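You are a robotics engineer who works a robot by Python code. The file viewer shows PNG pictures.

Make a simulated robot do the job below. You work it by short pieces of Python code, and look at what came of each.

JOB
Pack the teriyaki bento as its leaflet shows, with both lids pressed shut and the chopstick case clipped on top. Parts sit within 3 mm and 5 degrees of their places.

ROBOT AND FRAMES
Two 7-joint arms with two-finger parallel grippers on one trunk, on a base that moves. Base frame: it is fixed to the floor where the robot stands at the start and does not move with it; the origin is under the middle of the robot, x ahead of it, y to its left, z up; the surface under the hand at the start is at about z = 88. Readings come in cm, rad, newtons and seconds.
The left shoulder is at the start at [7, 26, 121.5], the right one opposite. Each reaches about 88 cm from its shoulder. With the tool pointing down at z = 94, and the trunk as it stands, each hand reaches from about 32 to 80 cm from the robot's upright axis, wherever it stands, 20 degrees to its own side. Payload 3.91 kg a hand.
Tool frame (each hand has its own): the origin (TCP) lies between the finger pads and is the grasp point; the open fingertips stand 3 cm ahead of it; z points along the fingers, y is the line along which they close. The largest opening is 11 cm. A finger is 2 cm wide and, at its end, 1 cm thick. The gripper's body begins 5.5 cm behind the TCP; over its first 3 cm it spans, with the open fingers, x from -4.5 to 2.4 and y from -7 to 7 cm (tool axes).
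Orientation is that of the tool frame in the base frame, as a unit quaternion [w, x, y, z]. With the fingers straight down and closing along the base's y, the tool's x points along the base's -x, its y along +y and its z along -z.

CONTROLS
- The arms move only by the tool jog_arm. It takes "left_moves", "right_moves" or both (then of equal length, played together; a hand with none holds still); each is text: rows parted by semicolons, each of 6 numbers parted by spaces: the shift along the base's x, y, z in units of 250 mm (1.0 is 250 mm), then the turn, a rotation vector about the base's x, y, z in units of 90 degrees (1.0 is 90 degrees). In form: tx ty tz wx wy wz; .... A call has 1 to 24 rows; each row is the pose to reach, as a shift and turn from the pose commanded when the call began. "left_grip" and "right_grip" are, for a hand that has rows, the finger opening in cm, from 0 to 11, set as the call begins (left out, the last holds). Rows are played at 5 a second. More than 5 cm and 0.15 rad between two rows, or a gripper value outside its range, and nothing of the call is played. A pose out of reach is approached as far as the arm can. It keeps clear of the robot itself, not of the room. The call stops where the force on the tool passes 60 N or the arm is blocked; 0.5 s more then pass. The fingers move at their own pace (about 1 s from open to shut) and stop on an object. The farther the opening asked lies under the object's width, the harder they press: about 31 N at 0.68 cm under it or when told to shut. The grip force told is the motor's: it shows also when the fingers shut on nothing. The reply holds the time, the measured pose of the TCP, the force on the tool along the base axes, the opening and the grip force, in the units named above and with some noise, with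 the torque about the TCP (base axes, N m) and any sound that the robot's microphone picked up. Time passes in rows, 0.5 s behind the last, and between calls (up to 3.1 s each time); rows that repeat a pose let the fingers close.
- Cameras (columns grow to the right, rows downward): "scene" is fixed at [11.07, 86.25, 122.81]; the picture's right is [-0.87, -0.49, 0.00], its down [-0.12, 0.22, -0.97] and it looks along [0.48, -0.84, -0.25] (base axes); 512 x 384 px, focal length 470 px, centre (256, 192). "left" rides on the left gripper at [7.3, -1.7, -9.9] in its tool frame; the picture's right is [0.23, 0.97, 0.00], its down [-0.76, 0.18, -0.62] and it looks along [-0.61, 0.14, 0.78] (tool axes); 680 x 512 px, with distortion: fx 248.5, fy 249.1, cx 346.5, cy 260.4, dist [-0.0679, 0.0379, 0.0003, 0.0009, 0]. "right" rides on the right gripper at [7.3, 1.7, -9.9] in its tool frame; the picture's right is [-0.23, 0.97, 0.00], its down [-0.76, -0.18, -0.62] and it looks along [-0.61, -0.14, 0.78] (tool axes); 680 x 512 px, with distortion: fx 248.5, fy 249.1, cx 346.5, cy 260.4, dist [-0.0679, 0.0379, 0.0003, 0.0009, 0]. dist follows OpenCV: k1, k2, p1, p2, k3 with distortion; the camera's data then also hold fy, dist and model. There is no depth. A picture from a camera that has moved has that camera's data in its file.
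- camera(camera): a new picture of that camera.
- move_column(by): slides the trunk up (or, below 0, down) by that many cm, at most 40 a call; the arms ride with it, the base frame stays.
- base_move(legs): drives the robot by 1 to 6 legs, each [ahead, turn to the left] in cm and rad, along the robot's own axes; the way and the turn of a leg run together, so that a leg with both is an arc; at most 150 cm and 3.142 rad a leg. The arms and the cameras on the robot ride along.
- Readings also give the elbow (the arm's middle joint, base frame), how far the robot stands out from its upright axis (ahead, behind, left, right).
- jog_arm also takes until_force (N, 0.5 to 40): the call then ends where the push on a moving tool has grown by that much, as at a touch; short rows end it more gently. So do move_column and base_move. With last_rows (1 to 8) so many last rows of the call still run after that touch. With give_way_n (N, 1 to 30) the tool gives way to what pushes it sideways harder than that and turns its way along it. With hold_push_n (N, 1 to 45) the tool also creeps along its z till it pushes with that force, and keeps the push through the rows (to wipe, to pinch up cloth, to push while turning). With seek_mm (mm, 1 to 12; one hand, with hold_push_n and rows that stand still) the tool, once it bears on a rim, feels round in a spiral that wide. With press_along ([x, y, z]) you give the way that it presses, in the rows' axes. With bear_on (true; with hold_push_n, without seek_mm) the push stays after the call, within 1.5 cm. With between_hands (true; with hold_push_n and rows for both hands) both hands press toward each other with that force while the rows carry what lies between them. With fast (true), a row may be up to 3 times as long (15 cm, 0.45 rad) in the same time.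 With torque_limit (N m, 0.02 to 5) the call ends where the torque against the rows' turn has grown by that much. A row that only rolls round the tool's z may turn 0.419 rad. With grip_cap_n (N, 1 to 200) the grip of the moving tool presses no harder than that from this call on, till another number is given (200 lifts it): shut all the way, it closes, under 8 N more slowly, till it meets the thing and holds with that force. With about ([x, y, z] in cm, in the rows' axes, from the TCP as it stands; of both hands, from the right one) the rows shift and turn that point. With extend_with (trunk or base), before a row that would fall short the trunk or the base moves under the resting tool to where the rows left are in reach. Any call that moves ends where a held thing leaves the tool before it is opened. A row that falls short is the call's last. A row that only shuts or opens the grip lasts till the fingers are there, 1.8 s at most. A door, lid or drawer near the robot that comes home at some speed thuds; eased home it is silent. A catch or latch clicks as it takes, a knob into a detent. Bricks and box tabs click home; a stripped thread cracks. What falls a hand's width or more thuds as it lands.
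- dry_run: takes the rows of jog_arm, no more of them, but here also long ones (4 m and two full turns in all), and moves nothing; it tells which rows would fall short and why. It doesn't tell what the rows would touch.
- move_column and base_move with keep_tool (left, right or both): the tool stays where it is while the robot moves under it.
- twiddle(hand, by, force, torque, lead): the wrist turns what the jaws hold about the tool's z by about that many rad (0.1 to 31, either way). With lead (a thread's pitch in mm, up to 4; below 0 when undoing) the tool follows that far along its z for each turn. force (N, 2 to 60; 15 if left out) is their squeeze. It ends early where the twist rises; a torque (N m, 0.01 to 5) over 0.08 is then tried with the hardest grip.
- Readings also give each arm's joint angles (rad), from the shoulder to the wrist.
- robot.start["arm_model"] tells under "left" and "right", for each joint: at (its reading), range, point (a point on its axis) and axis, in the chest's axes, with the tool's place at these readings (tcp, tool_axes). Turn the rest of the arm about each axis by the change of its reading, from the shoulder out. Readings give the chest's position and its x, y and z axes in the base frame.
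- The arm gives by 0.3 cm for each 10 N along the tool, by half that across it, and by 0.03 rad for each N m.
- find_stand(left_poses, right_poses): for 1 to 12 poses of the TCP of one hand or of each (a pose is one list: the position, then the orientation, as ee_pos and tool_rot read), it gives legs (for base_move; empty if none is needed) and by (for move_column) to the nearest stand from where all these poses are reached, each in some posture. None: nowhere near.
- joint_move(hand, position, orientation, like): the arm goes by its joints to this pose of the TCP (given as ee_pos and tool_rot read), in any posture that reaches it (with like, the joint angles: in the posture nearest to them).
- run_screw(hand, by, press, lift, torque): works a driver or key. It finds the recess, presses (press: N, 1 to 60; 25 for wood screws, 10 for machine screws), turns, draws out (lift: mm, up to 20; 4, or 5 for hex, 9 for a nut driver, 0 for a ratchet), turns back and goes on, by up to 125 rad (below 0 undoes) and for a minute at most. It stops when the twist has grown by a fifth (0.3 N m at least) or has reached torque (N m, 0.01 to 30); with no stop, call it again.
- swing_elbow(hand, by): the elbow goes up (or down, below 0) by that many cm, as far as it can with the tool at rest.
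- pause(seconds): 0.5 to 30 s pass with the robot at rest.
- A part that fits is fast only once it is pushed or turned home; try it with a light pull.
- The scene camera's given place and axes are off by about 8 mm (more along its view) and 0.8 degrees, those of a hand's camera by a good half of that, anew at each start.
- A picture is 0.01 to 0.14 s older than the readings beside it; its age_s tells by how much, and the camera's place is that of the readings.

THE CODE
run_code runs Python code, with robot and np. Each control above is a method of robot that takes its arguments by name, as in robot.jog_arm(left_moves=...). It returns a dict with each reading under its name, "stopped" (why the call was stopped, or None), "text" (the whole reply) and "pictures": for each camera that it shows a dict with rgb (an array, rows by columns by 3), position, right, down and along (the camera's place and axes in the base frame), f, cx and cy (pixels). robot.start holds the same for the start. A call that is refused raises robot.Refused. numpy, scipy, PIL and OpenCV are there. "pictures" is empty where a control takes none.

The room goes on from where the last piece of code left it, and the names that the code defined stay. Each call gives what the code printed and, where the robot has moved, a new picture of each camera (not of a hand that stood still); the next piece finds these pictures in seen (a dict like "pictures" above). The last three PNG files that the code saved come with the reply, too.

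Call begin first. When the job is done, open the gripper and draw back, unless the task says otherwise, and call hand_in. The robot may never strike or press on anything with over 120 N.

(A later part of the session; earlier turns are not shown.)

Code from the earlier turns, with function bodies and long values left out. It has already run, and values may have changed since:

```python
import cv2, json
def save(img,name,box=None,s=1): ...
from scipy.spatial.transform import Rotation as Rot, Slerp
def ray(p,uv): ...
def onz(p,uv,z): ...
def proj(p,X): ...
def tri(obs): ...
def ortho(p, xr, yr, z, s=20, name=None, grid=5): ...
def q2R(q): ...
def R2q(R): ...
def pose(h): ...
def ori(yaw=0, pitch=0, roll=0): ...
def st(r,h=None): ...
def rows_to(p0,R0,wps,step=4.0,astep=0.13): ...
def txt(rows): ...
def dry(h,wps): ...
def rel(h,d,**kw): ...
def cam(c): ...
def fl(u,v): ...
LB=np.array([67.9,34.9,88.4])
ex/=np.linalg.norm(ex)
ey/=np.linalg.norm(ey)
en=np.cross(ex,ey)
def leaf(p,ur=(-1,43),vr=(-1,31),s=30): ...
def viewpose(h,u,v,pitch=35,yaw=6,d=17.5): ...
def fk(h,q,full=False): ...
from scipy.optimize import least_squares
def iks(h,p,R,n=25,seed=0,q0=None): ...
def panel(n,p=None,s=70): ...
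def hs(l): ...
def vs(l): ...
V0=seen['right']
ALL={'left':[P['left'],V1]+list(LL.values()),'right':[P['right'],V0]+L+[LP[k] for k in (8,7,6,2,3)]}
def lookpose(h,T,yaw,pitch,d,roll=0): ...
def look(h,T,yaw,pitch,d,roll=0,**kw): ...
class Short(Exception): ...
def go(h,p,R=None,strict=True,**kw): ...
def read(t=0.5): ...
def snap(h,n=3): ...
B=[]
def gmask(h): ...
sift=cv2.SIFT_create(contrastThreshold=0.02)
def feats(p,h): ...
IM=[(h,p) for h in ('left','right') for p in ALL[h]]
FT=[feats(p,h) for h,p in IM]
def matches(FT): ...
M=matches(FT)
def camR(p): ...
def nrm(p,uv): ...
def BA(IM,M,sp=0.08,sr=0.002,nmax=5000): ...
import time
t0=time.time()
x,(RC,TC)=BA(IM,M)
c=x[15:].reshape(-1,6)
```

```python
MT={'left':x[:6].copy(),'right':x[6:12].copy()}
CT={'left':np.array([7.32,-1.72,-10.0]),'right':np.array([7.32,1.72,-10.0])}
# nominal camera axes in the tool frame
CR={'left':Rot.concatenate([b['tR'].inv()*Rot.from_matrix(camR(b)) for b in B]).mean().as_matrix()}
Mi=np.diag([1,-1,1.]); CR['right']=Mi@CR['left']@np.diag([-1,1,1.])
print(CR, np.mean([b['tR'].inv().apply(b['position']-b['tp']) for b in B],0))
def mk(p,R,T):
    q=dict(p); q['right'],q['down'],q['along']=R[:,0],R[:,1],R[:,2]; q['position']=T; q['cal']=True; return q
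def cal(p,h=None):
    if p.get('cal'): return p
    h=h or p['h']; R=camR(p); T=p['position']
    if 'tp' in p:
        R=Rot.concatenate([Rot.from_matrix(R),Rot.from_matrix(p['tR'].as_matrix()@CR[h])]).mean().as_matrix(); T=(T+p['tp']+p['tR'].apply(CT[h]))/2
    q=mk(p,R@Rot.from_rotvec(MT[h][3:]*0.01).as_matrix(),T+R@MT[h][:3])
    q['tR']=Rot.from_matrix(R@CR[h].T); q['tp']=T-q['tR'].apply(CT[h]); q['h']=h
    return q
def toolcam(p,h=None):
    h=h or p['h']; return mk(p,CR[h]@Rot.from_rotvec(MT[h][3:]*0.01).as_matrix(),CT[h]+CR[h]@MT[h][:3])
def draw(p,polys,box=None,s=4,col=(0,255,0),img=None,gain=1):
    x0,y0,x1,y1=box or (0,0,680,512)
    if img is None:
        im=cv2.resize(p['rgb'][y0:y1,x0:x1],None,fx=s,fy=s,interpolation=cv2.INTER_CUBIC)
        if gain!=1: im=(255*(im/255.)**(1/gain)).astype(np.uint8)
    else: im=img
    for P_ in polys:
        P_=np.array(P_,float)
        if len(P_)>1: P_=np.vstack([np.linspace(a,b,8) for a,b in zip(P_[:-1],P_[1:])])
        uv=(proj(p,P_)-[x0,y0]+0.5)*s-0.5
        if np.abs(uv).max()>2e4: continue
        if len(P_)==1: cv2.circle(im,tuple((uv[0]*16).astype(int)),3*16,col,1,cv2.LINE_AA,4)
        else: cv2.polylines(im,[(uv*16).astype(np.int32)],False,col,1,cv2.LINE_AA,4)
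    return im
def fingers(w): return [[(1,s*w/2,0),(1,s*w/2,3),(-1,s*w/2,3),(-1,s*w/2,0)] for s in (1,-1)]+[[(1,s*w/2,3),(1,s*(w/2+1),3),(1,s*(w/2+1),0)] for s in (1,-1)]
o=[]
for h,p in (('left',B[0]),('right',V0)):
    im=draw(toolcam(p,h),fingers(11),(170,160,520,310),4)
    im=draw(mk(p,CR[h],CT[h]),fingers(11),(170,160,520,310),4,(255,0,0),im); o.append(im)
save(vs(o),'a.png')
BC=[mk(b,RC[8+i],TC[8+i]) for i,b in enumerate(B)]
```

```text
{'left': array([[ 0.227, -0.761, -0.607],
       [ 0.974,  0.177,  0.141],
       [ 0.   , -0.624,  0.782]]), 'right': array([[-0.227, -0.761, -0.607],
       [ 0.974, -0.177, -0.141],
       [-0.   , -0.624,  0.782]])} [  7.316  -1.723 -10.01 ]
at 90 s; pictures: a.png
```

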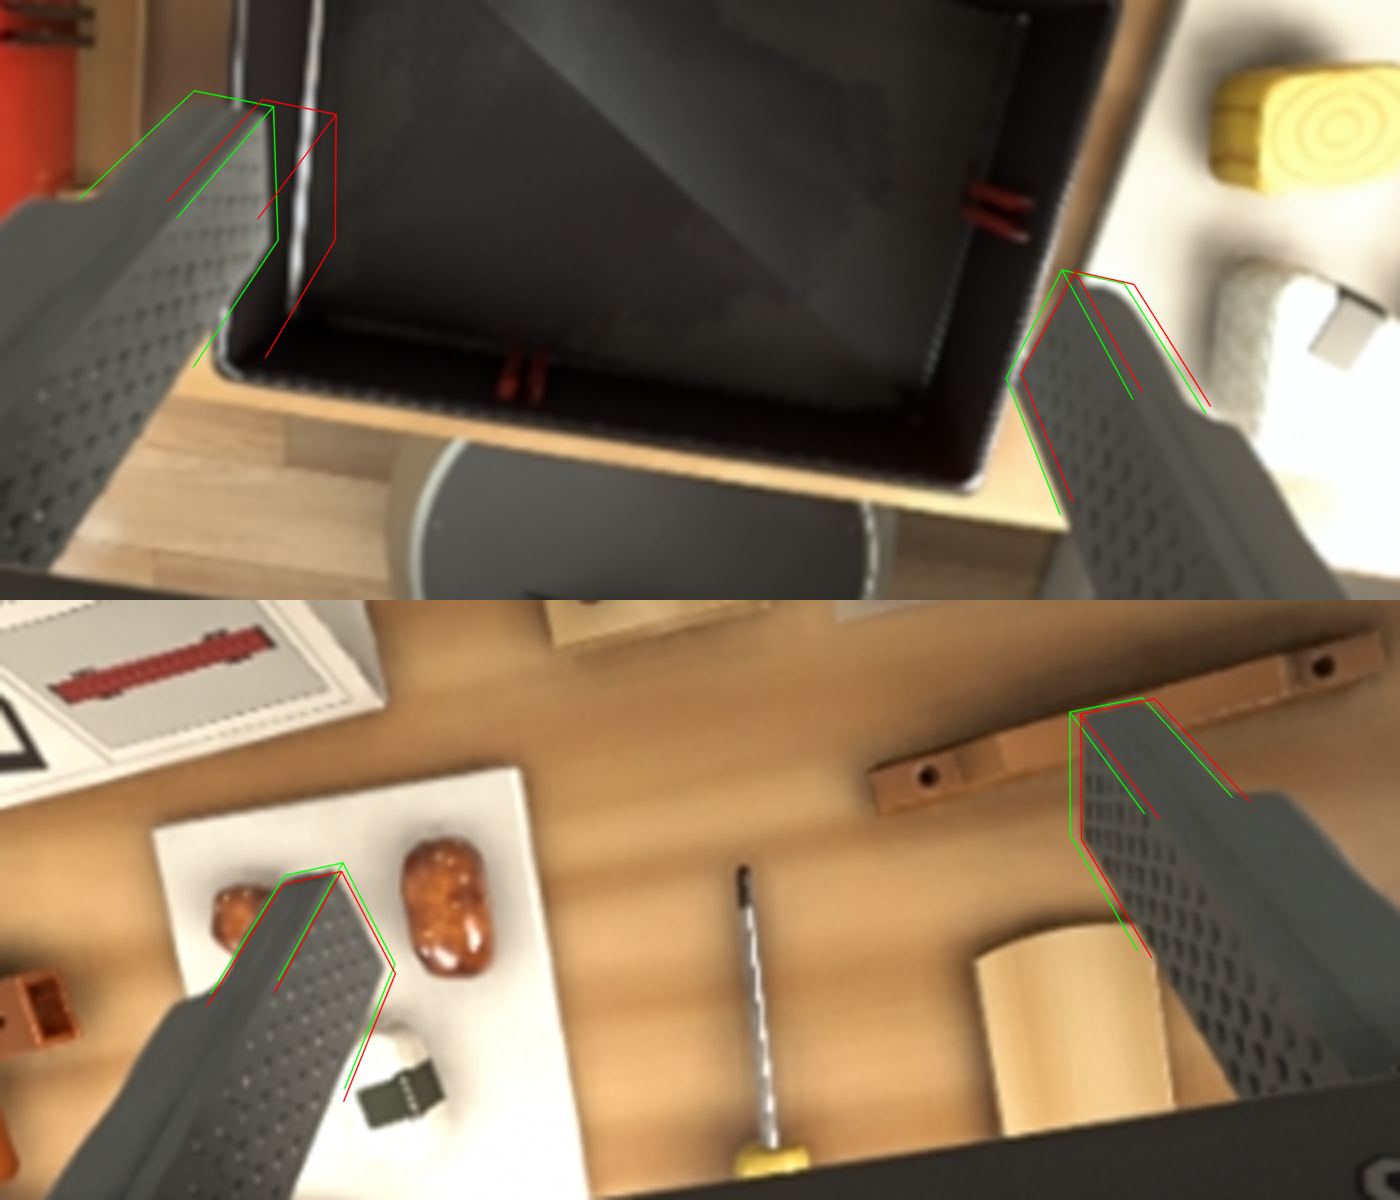

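```python
def c3(u,v): return ((u+.5)/3-.5+100,(v+.5)/3-.5)
def T3(*o): 
    X,e=tri([(BC[i],c3(u,v)) for i,u,v in o]); print(X,e); return X
print('box');FL=T3((0,398,318),(1,520,862),(5,1053,287),(2,608,462));FR=T3((0,1055,470),(1,565,252),(5,828,858));NR=T3((0,945,853),(1,1048,368),(5,490,808));NL=T3((0,365,760),(1,850,908),(5,510,135),(2,1066,560))
print(np.linalg.norm(FL-FR),np.linalg.norm(NL-NR),np.linalg.norm(FL-NL),np.linalg.norm(FR-NR))
print('floor');T3((0,457,377),(1,557,788),(5,975,290),(2,650,408));T3((0,977,495),(1,608,287),(5,807,777))
print('red');T3((2,604,643),(4,836,630),(3,711,480),(0,190,294));T3((2,964,708),(4,439,550),(3,644,862))
print('green');T3((2,594,782),(4,893,438),(3,489,445));T3((2,900,830),(4,441,331),(3,470,829),(0,6,676))
print('ribs');T3((0,645,398),(5,925,540),(2,677,140));T3((0,671,402),(5,914,564),(2,680,92))
T3((0,590,775),(5,525,452),(2,1162,275));T3((0,615,777),(5,525,482),(2,1180,236))
T3((0,980,632),(5,697,812),(3,1393,792));T3((0,977,657),(5,676,808),(3,1377,812))
```

```text
box
[49.423 25.932 92.989] [0.06, 0.03, 0.02, 0.03]
[51.773  6.776 92.883] [0.05, 0.09, 0.09]
[39.067  5.117 92.896] [0.04, 0.08, 0.06]
[36.763 24.426 93.007] [0.16, 0.18, 0.11, 0.11]
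19.299963022670386 19.44620235424685 12.74933919343129 12.813235557974169
floor
[48.893 25.33  88.709] [0.01, 0.02, 0.01, 0.02]
[51.042  7.282 88.688] [0.04, 0.02, 0.05]
red
[48.364 31.359 92.385] [0.05, 0.05, 0.13, 0.09]
[36.631 29.916 92.345] [0.02, 0.03, 0.05]
green
[47.521 36.886 92.362] [0.04, 0.02, 0.04]
[36.137 35.523 92.257] [0.04, 0.04, 0.03, 0.04]
ribs
[49.684 19.158 92.15 ] [0.08, 0.05, 0.1]
[49.816 18.386 92.028] [0.08, 0.02, 0.08]
[38.002 17.697 91.852] [0.05, 0.04, 0.04]
[38.16  16.907 91.916] [0.08, 0.03, 0.09]
[46.554  6.719 92.22 ] [0.02, 0.14, 0.15]
[45.743  6.44  92.031] [0.04, 0.16, 0.13]
at 90 s; pictures: none, as the robot has not moved
```

```python
class Fr:
    # u to the right (about -y), v away from the robot (about +x); z stays absolute
    def __init__(s,x,y,a): s.x,s.y,s.a=x,y,a
    def ax(s): t=np.radians(s.a); return np.array([np.sin(t),-np.cos(t),0]),np.array([np.cos(t),np.sin(t),0])
    def __call__(s,u,v=None,z=None):
        if v is None: A=np.array(u,float); u,v,z=A[...,0],A[...,1],A[...,2]
        U,V=s.ax(); u,v,z=np.broadcast_arrays(np.array(u,float),np.array(v,float),np.array(z,float))
        return np.array([s.x,s.y,0])+u[...,None]*U+v[...,None]*V+z[...,None]*np.array([0,0,1.])
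    def inv(s,X):
        U,V=s.ax(); d=np.array(X,float)-[s.x,s.y,0]; return np.stack([d@U,d@V,d[...,2]],-1)
    def __repr__(s): return 'Fr(%.3f,%.3f,%.2f)'%(s.x,s.y,s.a)
BX=Fr(44.26,15.56,6.9)
def top(p,F,ur,vr,z,s=40,grid=1,gain=1,polys=(),lab=1):
    us=ur[0]+(np.arange(int(round((ur[1]-ur[0])*s))))/s; vv=vr[1]-(np.arange(int(round((vr[1]-vr[0])*s))))/s
    V,U=np.meshgrid(vv,us,indexing='ij'); uv=proj(p,F(U,V,z)).astype(np.float32)
    im=cv2.remap(p['rgb'],uv[...,0],uv[...,1],cv2.INTER_CUBIC)
    if gain!=1: im=(255*(im/255.)**(1/gain)).astype(np.uint8)
    if grid:
        for u in np.arange(np.ceil(ur[0]/grid)*grid,ur[1],grid):
            c=int(round((u-ur[0])*s))
            for v in np.arange(np.ceil(vr[0]/grid)*grid,vr[1],grid):
                r=int(round((vr[1]-v)*s)); cv2.drawMarker(im,(c,r),(0,255,255),cv2.MARKER_CROSS,5,1)
            if round(u/grid)%lab==0: cv2.putText(im,'%g'%u,(c-5,11),0,0.4,(0,255,255),1)
        for v in np.arange(np.ceil(vr[0]/grid)*grid,vr[1],grid):
            if round(v/grid)%lab==0: cv2.putText(im,'%g'%v,(1,int((vr[1]-v)*s)+4),0,0.4,(0,255,255),1)
    for P_ in polys:
        P_=np.array(P_,float); q=np.c_[(P_[:,0]-ur[0])*s,(vr[1]-P_[:,1])*s]
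        cv2.polylines(im,[(q*16).astype(np.int32)],False,(0,255,0),1,cv2.LINE_AA,4)
    return im
def rect(a,b,c=(0,0)): return np.array([(-a/2,-b/2),(a/2,-b/2),(a/2,b/2),(-a/2,b/2),(-a/2,-b/2)])+c
o=[top(BC[i],BX,(-10.5,10.5),(-7.2,7.2),93.0,38,gain=1.8,polys=[rect(19.4,12.8)]) for i in (0,1,5,2)]
save(vs([hs(o[:2]),hs(o[2:])]),'a.png')
o=[top(BC[i],BX,(-10.5,10.5),(-7.2,7.2),88.6,38,gain=1.8,polys=[rect(18.6,12)]) for i in (0,1,5,2)]
save(vs([hs(o[:2]),hs(o[2:])]),'b.png')
```

```text
at 90 s; pictures: a.png, b.png
```

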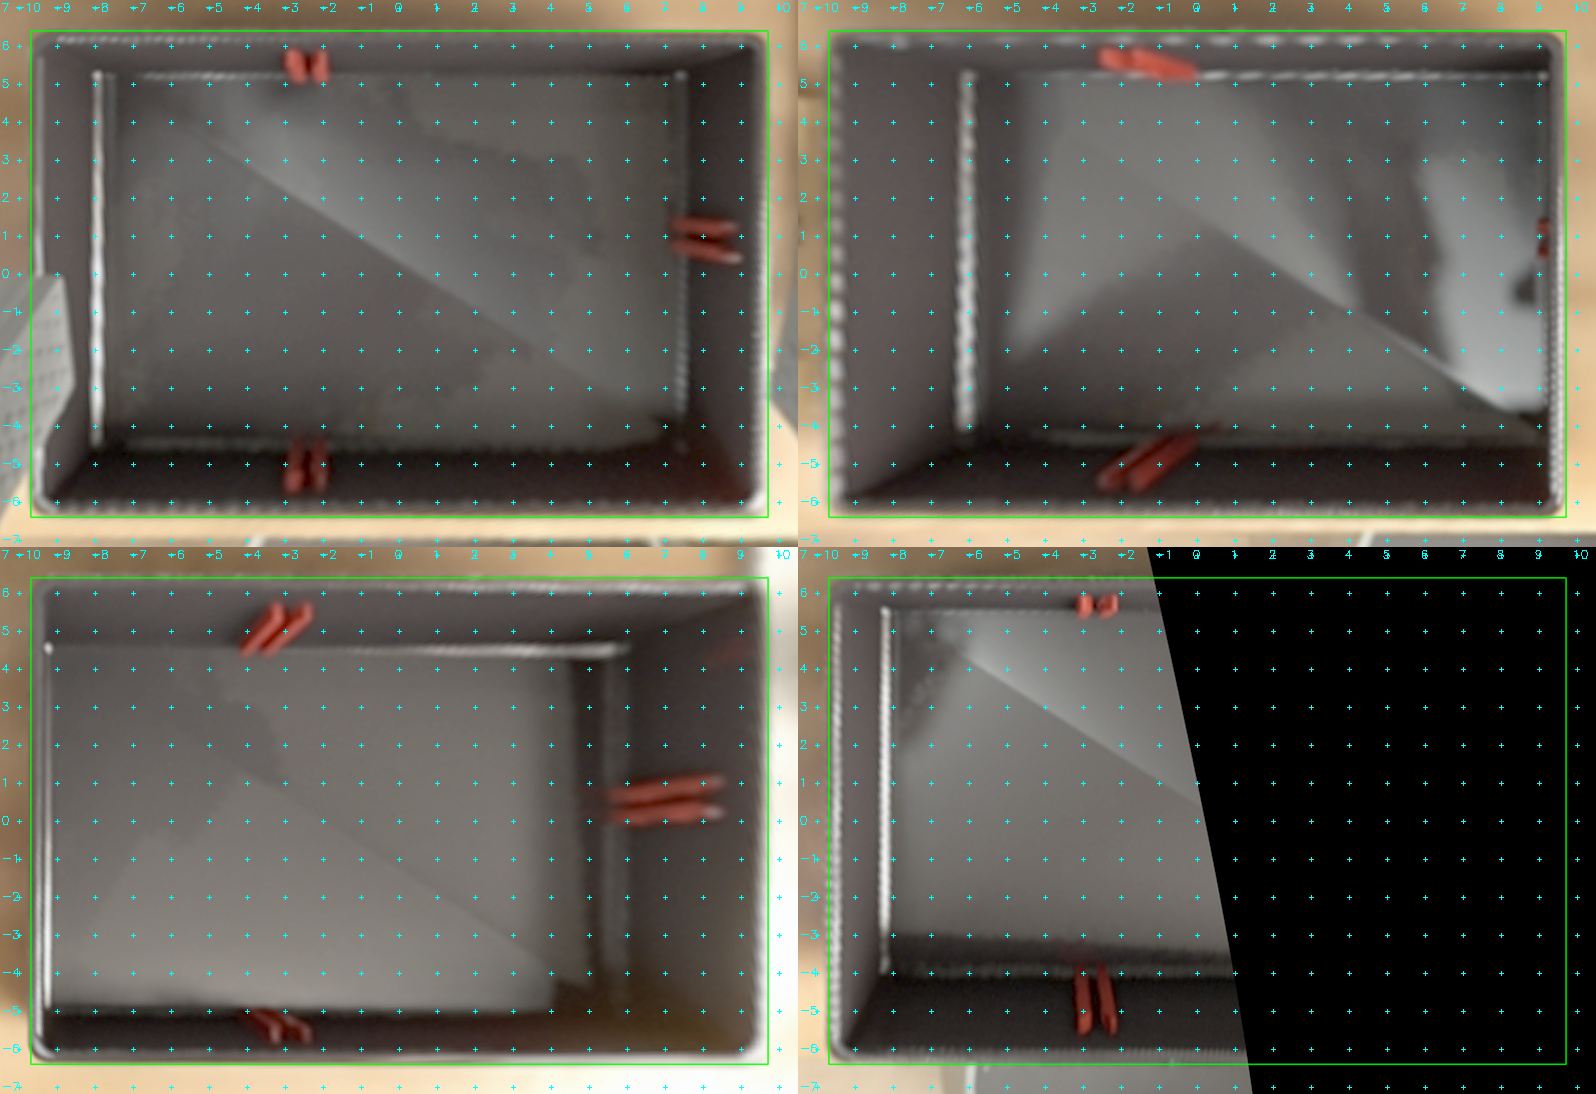

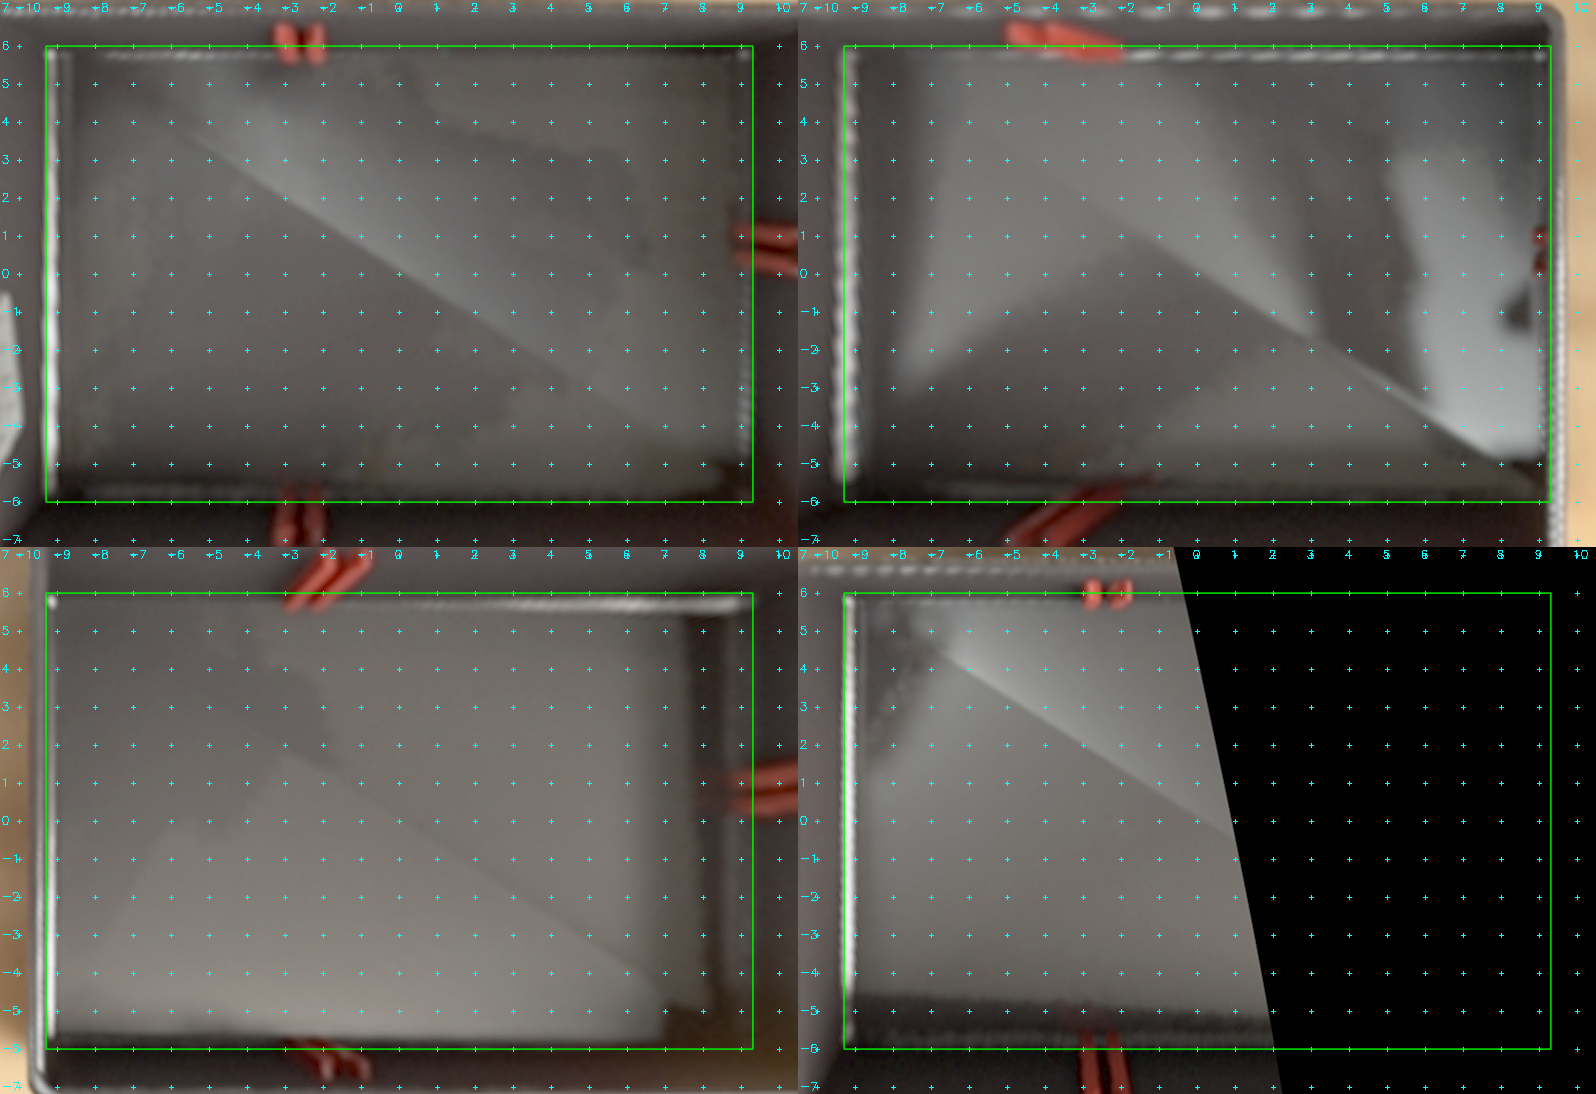

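```python
BX=Fr(*BX(-0.03,0.02,0)[:2],6.9); print(BX)
go('left',[48,32,110],ori(186,0),quiet=True)
Fv=[]
for T,yw,pt,d in [([62,-5,89],186,-22,23),([50,-5,89],186,-22,23),([49,-5,89],96,0,24),([61,-5,89],96,0,24),([61,-5,89],276,0,24),([49,-5,89],276,0,24)]:
    if len(Fv)==4: go('right',[58,-5,104],ori(186,0),quiet=True)
    Fv.append(cal(look('right',T,yw,pt,d)))
W0=Fr(0,0,0)
o=[top(p,W0,(-4,13),(41,70),90.8,26,lab=2) for p in Fv]
save(hs(o[:3]),'a.png');save(hs(o[3:]),'b.png')
```

```text
Fr(44.276,15.592,6.90)
right p [59.71 -5.87 99.67] ypr [-174.2  -22.2   -0.1] F [0.7, 0.2, -0.1] T [-0.02, 0.03, 0.0] w 11.0 g 0.1 | stop: None
  >> right joints allow a turn about the tool's z of: [3.142, -2.967]
right p [ 47.77  -5.43 100.35] ypr [-174.   -21.9   -0. ] F [0.0, 0.2, -0.8] T [-0.02, -0.01, 0.01] w 11.0 g 0.0 | stop: None
  >> right joints allow a turn about the tool's z of: [2.618, -3.316]
right p [ 48.56  -7.38 100.89] ypr [96.  -0.  -0.2] F [0.3, -0.5, -0.1] T [0.03, 0.0, -0.02] w 11.0 g 0.1 | stop: None
  >> right joints allow a turn about the tool's z of: [1.396, -4.712]
right p [ 60.68  -7.5  100.89] ypr [96.  -0.  -0.2] F [-0.4, 0.8, 0.4] T [0.01, -0.02, 0.01] w 11.0 g 0.1 | stop: None
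  >> right joints allow a turn about the tool's z of: [1.92, -4.363]
right p [ 61.07  -2.76 100.87] ypr [-83.8   0.2  -0. ] F [-0.1, -0.5, -0.1] T [0.0, 0.01, 0.02] w 11.0 g 0.0 | stop: None
  >> right joints allow a turn about the tool's z of: [5.236, -1.222]
right p [ 49.31  -2.61 101.15] ypr [-83.8   0.2   0.1] F [0.1, -0.2, -0.2] T [-0.02, 0.02, 0.0] w 11.0 g 0.0 | stop: None
  >> right joints allow a turn about the tool's z of: [4.538, -1.571]
at 117 s; pictures: scene, right, left, a.png, b.png
```

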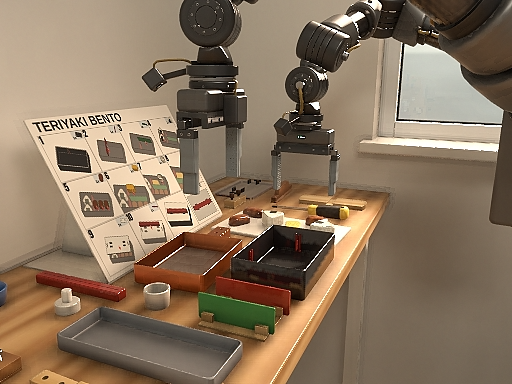

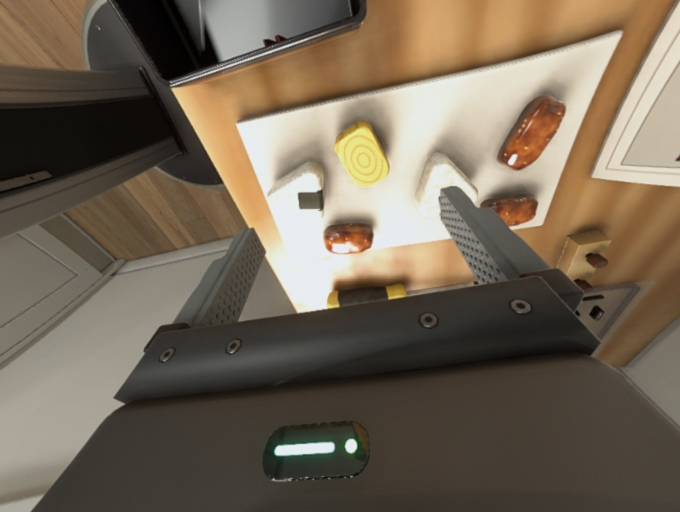

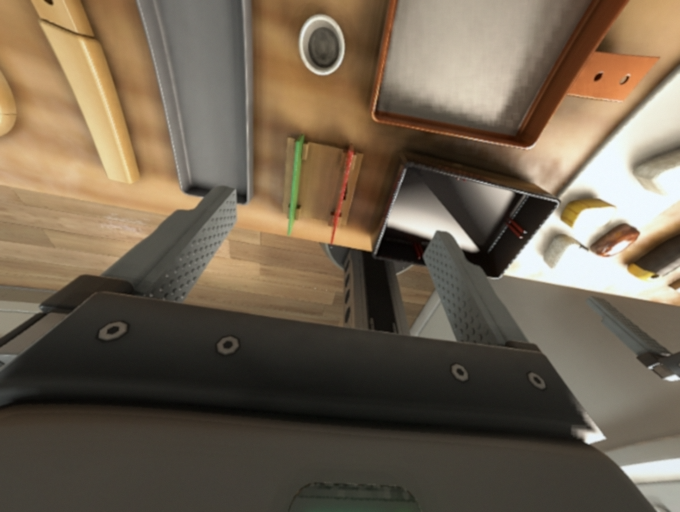

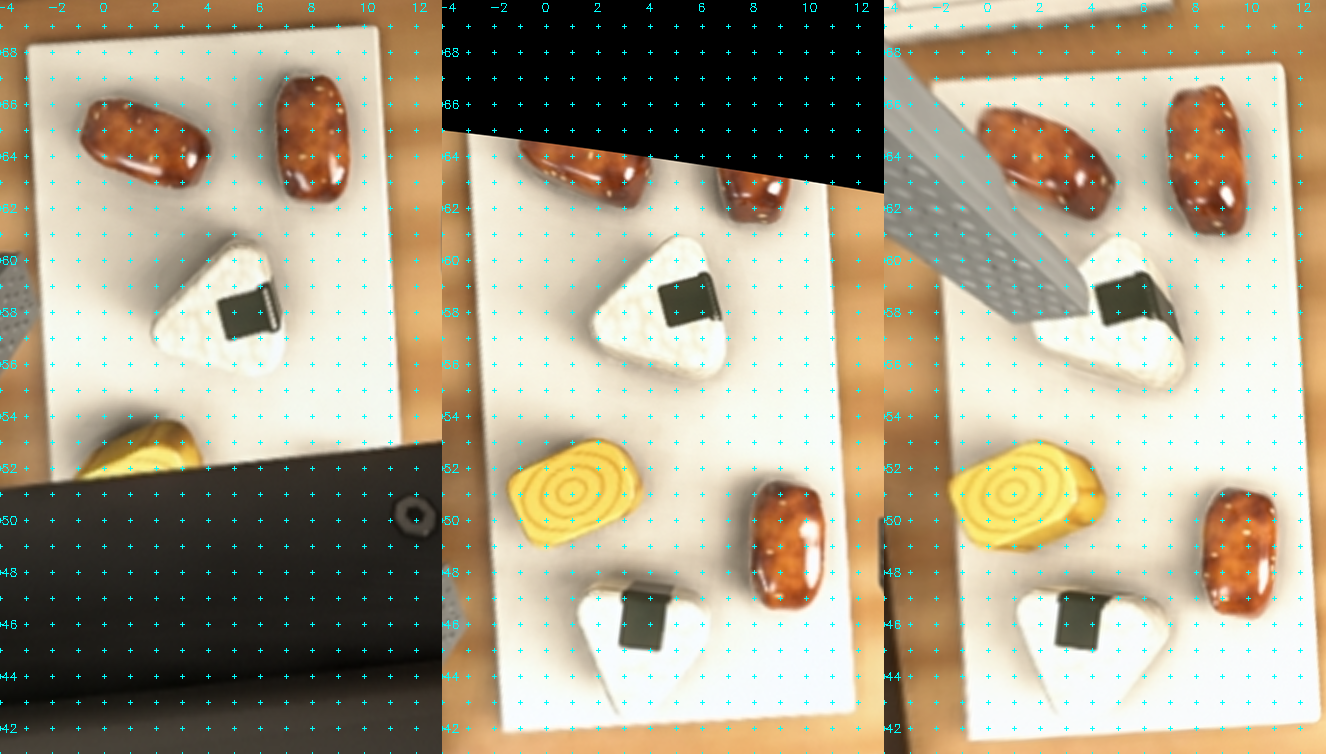

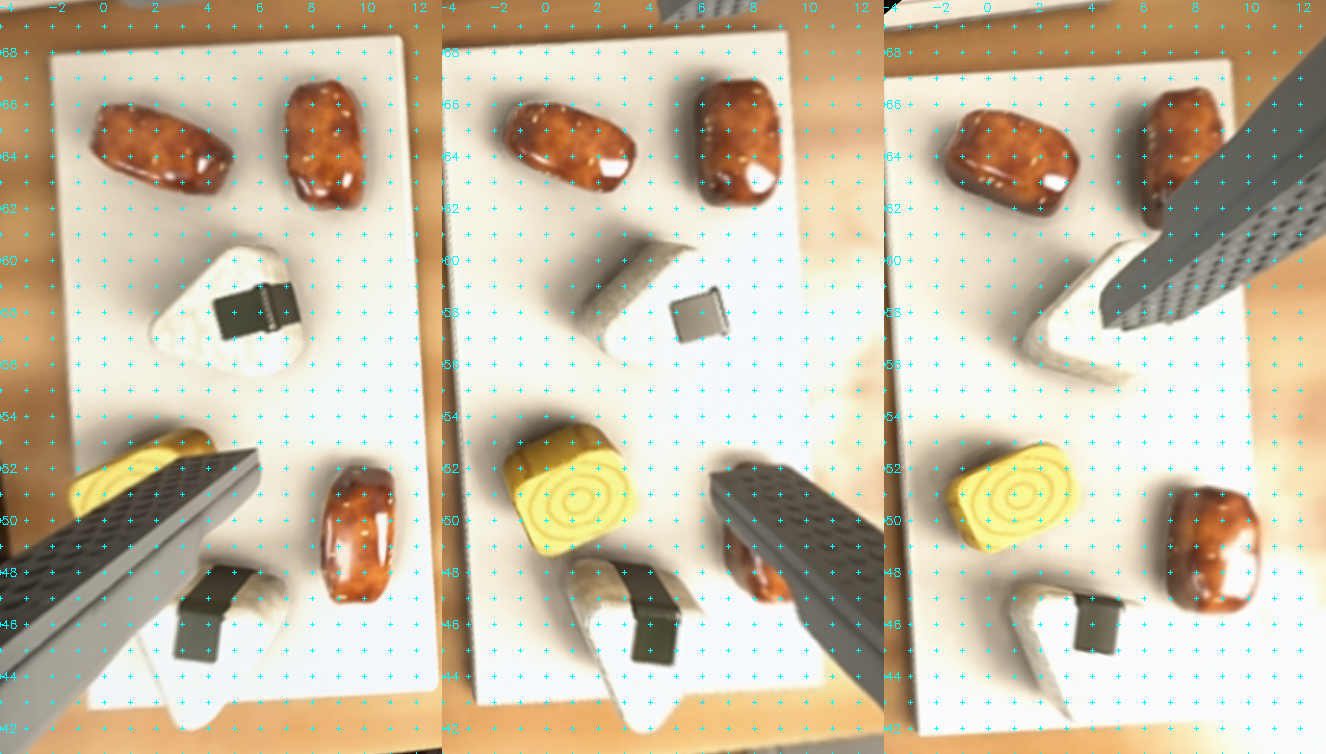

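```python
def triF(obs):
    A=np.zeros((3,3));b=np.zeros(3);L_=[]
    for p,X in obs:
        v=X-p['position']; v/=np.linalg.norm(v);M_=np.eye(3)-np.outer(v,v);A+=M_;b+=M_@p['position'];L_.append((M_,p['position']))
    X=np.linalg.solve(A,b); return X,[round(float(np.linalg.norm(M_@(X-o))),2) for M_,o in L_]
def op(i,c,r): return (Fv[i],W0(-4+(c-442*(i%3))/26,70-r/26,90.8))
print('nori1',triF([op(0,218,298),op(1,658,286),op(2,1095,286),op(3,213,298),op(4,670,301)]))
print('nori1b',triF([op(0,228,339),op(1,668,327),op(2,1104,326),op(3,223,339),op(4,680,343)]))
print('nori2',triF([op(1,619,647),op(2,1056,646),op(3,174,657),op(4,631,661),op(5,1074,650)]))
print('nori2b',triF([op(1,662,651),op(2,1098,650),op(3,216,662),op(4,673,666),op(5,1116,655)]))
print('egg',triF([op(1,573,492),op(2,1015,492),op(4,577,503),op(5,1021,497)]))
print('board',triF([op(0,378,27),op(2,1284,63),op(3,402,37),op(4,788,31),op(5,1231,60)]))
print('board',triF([op(1,502,731),op(2,968,739),op(3,89,708),op(4,476,704),op(5,919,735)]))
o=[top(Fv[i],W0,(0.5,8.5),(54.5,62),91.4,55) for i in (0,1,3,4)]
o2=[top(Fv[i],W0,(0,8),(41.5,49),91.4,55) for i in (1,2,3,4)]
save(vs([hs(o),hs(o2)]),'a.png')
```

```text
nori1 (array([58.631, -4.464, 91.476]), [0.05, 0.14, 0.01, 0.1, 0.09])
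nori1b (array([57.104, -4.834, 91.508]), [0.05, 0.13, 0.01, 0.11, 0.12])
nori2 (array([45.218, -3.01 , 91.469]), [0.11, 0.02, 0.08, 0.05, 0.05])
nori2b (array([45.05 , -4.581, 91.473]), [0.11, 0.04, 0.08, 0.07, 0.06])
egg (array([50.96 , -1.154, 91.131]), [0.12, 0.11, 0.13, 0.09])
board (array([ 69.638, -10.967,  88.51 ]), [0.07, 0.14, 0.1, 0.07, 0.02])
board (array([40.884,  2.444, 88.597]), [0.13, 0.04, 0.13, 0.03, 0.08])
at 117 s; pictures: a.png
```

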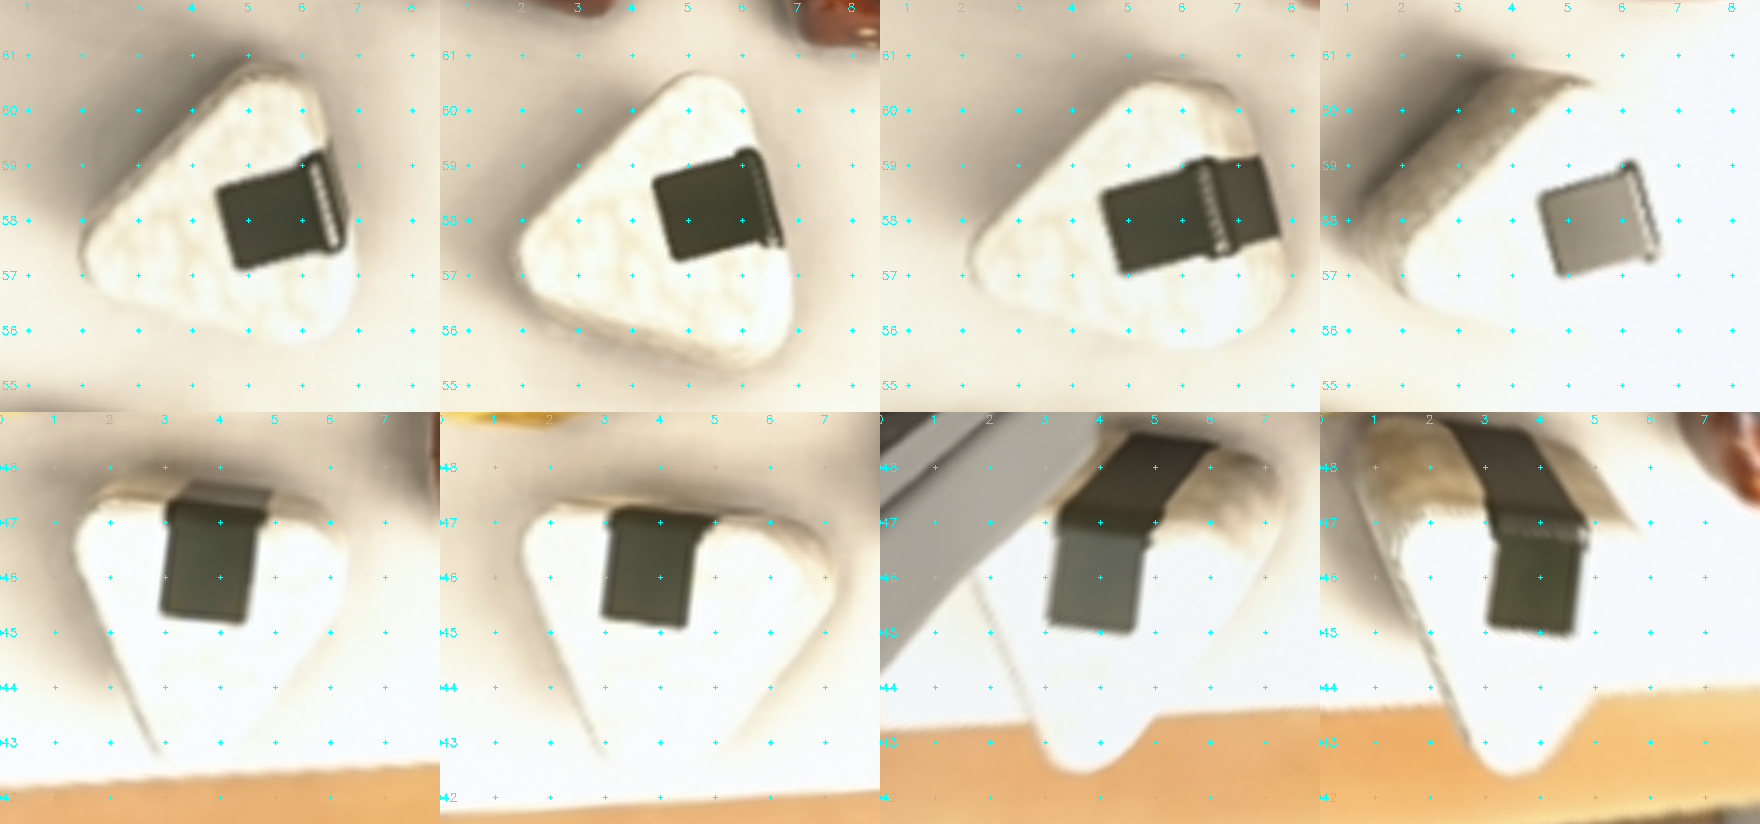

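```python
n_=en+x[12]*0.01*ex+x[13]*0.01*ey; n_/=np.linalg.norm(n_); o_=LB+20*ex+15*ey+x[14]*en
ex2=np.cross([0,0,1.],n_); ex2/=np.linalg.norm(ex2); ex2*=np.sign(ex2@ex); ey2=np.cross(n_,ex2); LB2=o_-20*ex2-15*ey2; print(n_,ex2,ey2,LB2)
CI=[mk(p,RC[i],TC[i]) for i,(h,p) in enumerate(IM)]
def fuse(ur,vr,s=100,nbest=4):
    us=ur[0]+np.arange(int((ur[1]-ur[0])*s))/s; vv=vr[1]-np.arange(int((vr[1]-vr[0])*s))/s
    V,U=np.meshgrid(vv,us,indexing='ij'); X=LB2+U[...,None]*ex2+V[...,None]*ey2; c=[]
    for (h,_),p in zip(IM,CI):
        uv=proj(p,X[::20,::20]).astype(np.float32); m=cv2.remap(gmask(h),uv[...,0],uv[...,1],cv2.INTER_NEAREST)
        J=np.stack([uv[len(uv)//2,len(uv[0])//2+1]-uv[len(uv)//2,len(uv[0])//2],uv[len(uv)//2+1,len(uv[0])//2]-uv[len(uv)//2,len(uv[0])//2]])
        c.append((m>0).mean()**4*np.linalg.svd(J)[1].min()*(1.3 if h=='right' else 1))
    acc=0;wt=0;ref=None
    for i in np.argsort(c)[::-1][:nbest]:
        uv=proj(CI[i],X).astype(np.float32); m=cv2.remap(gmask(IM[i][0]),uv[...,0],uv[...,1],cv2.INTER_NEAREST)>0
        im=cv2.remap(CI[i]['rgb'].astype(np.float32),uv[...,0],uv[...,1],cv2.INTER_CUBIC); im*=235/np.percentile(im[m],85,axis=0)
        w=m[...,None]*c[i]**4; acc=acc+im*w; wt=wt+w
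    im=acc/np.maximum(wt,1e-9); im=im+1.0*(im-cv2.GaussianBlur(im,(0,0),s*0.08))
    return np.clip(im,0,255).astype(np.uint8)
save(fuse((-2,42),(-1,31),30,12),'a.png')
PN={}
for n in range(1,9):
    c=(n-1)%4; r=(n-1)//4
    PN[n]=fuse((-0.5+c*10.15,10.5+c*10.15),(17.8-r*8.8,27.3-r*8.8),100,3)
save(PN[6],'b.png');save(PN[5],'c.png')
```

```text
[-0.859 -0.111  0.5  ] [ 0.128 -0.992  0.   ] [0.496 0.064 0.866] [67.106 34.665 88.684]
at 117 s; pictures: a.png, b.png, c.png
```

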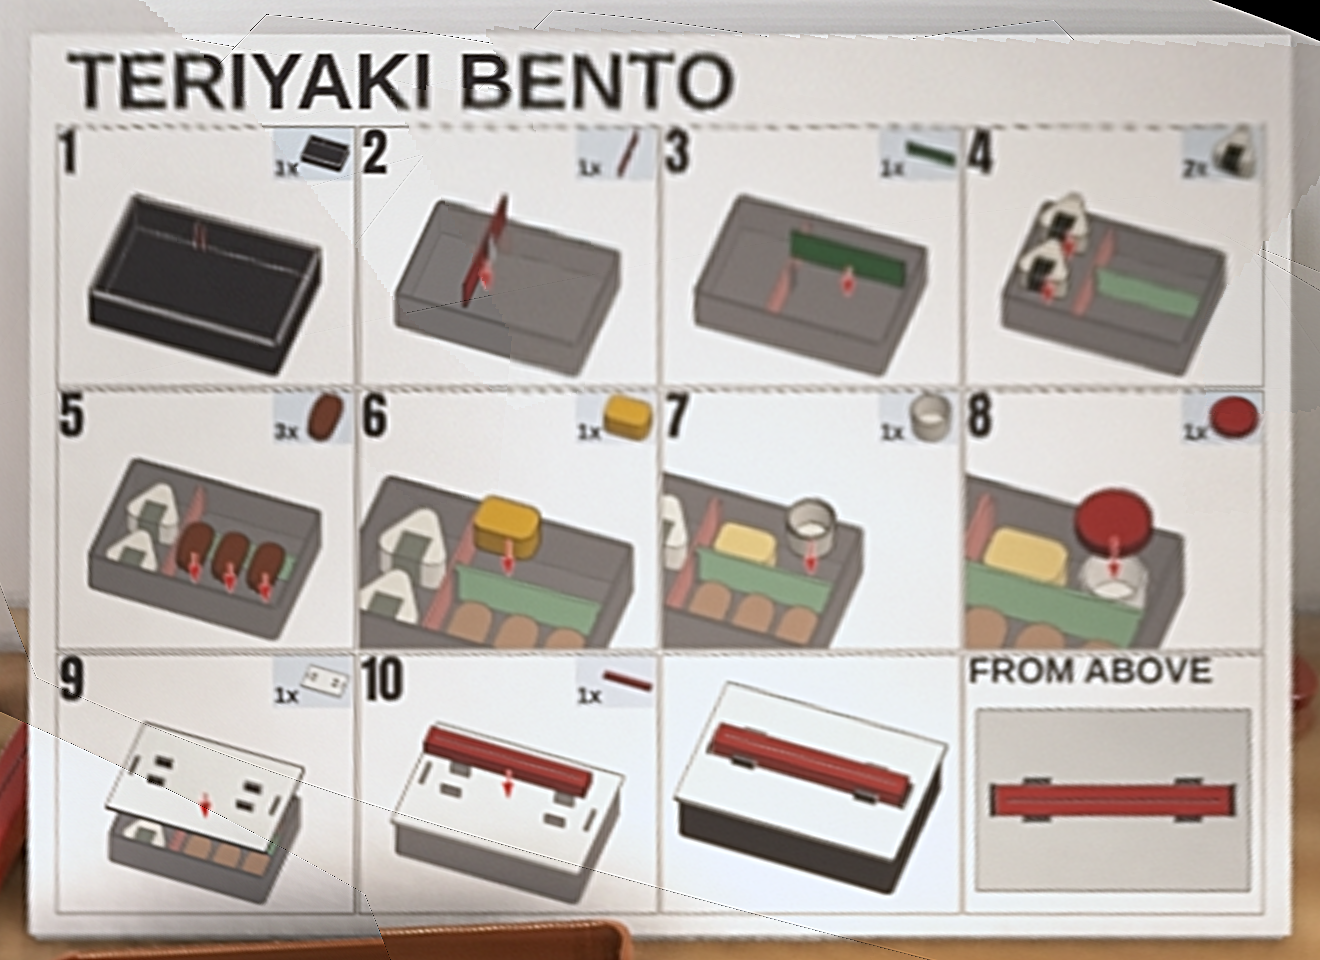

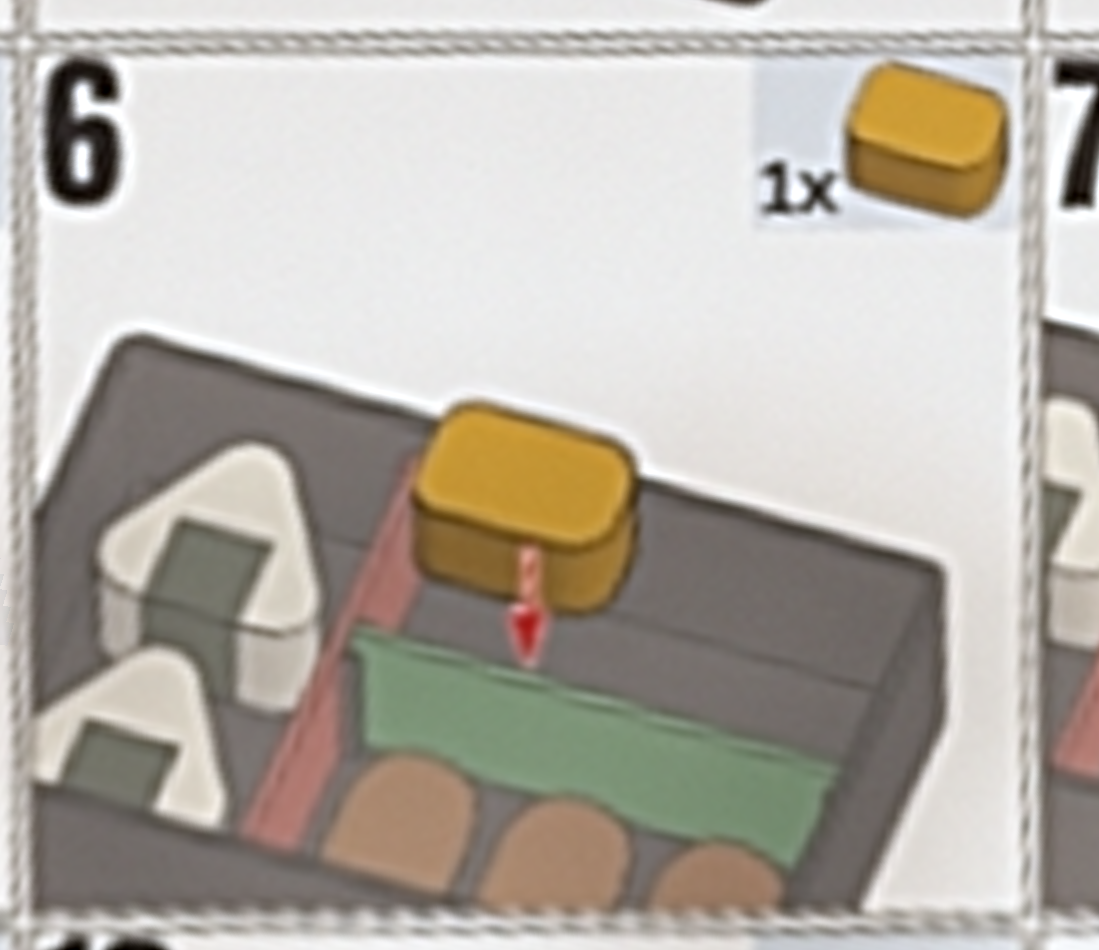

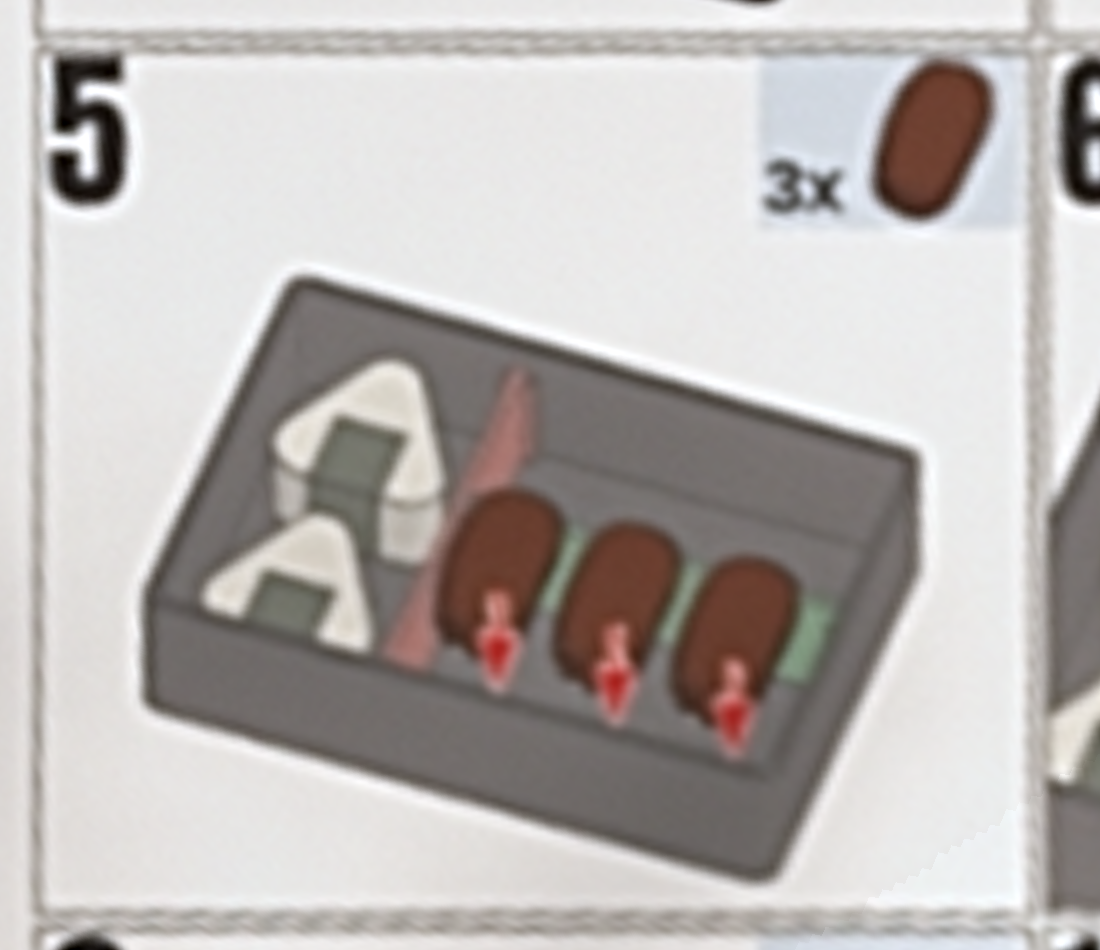

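```python
from scipy.ndimage import map_coordinates as mc
from scipy.spatial import ConvexHull
def rpoly(cs,r,n=8):
    cs=np.array(cs,float); out=[]; N=len(cs)
    for i in range(N):
        d0=cs[i]-cs[i-1]; d1=cs[(i+1)%N]-cs[i]; a0=np.arctan2(-d0[0],d0[1]); a1=np.arctan2(-d1[0],d1[1]); a1=a0+(a1-a0)%(2*np.pi)
        t=np.linspace(a0,a1,n); out+=list(cs[i]+r*np.c_[np.cos(t),np.sin(t)])
    return np.array(out+[out[0]])
def rrect(a,b,r): return rpoly([(-a/2+r,-b/2+r),(a/2-r,-b/2+r),(a/2-r,b/2-r),(-a/2+r,b/2-r)],r)
def oni(a=1.85,r=0.9): k=a-r; return rpoly([(-k*3**.5,-k),(k*3**.5,-k),(0,2*k)],r)
def nori(): return np.array([(-.8,-1.85),(-.8,0),(.8,0),(.8,-1.85)])
def circ(r,n=40): t=np.linspace(0,2*np.pi,n); return r*np.c_[np.cos(t),np.sin(t)]
def put(P2,u,v,a=0,z=None):
    t=np.radians(a); Q=np.array(P2)@np.array([[np.cos(t),np.sin(t)],[-np.sin(t),np.cos(t)]])+[u,v]
    return Q if z is None else np.c_[Q,np.full(len(Q),z)]
def lp(X,c):
    s,x0,y0,a,e=c[:5]; a=np.radians(a);e=np.radians(e); X=np.array(X)
    return np.c_[s*(X[:,0]*np.cos(a)+X[:,1]*np.sin(a))+x0, s*((X[:,0]*np.sin(a)-X[:,1]*np.cos(a))*np.sin(e)-X[:,2]*np.cos(e))+y0]
def hull(Q,ds=6):
    H=Q[ConvexHull(Q).vertices]; H=np.vstack([H,H[:1]]); l=np.r_[0,np.cumsum(np.linalg.norm(np.diff(H,axis=0),axis=1))]
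    t=np.linspace(0,l[-1],ds) if ds>20 else np.arange(0,l[-1],ds); return np.c_[np.interp(t,l,H[:,0]),np.interp(t,l,H[:,1])]
def sdist(Q,pts):
    eq=ConvexHull(Q).equations; return (pts@eq[:,:2].T+eq[:,2]).max(1)
def boxpts(h=4.8,L_=19.3,W_=12.7): return np.vstack([put(rrect(L_,W_,0.5),0,0,0,0),put(rrect(L_,W_,0.5),0,0,0,-h)])  # z=0 at the rim
def edgepts(n):
    im=PN[n].astype(float); g=im.mean(2); sat=im.max(2)-im.min(2)
    cs=cv2.findContours((g<165).astype(np.uint8),cv2.RETR_EXTERNAL,cv2.CHAIN_APPROX_NONE)[0]
    Q=np.vstack([c[:,0] for c in cs if len(c)>800]).astype(float)
    return Q[(Q[:,0]>70)&(Q[:,0]<990)&(Q[:,1]>250)&(Q[:,1]<895)]
CP={}
for n,c0 in [(1,[34,530,520]),(3,[34,530,520]),(5,[34,530,520])]:
    E=edgepts(n); s=least_squares(lambda c:sdist(lp(boxpts(c[5]),c),E),c0+[20,50,4.8],loss='cauchy',f_scale=2); print(n,s.x,np.median(abs(s.fun))); CP[n]=s.x
save(hs([PN[7][200:,:800],PN[8][200:,:850]]),'a.png')
```

```text
1 [ 34.886 532.343 526.343  20.032  52.157   5.019] 0.42235531233802703
3 [ 34.975 520.717 527.16   20.078  52.102   5.06 ] 0.35931832736139313
5 [ 34.943 531.337 525.513  20.104  52.169   5.066] 0.3629087925494332
at 117 s; pictures: a.png
```

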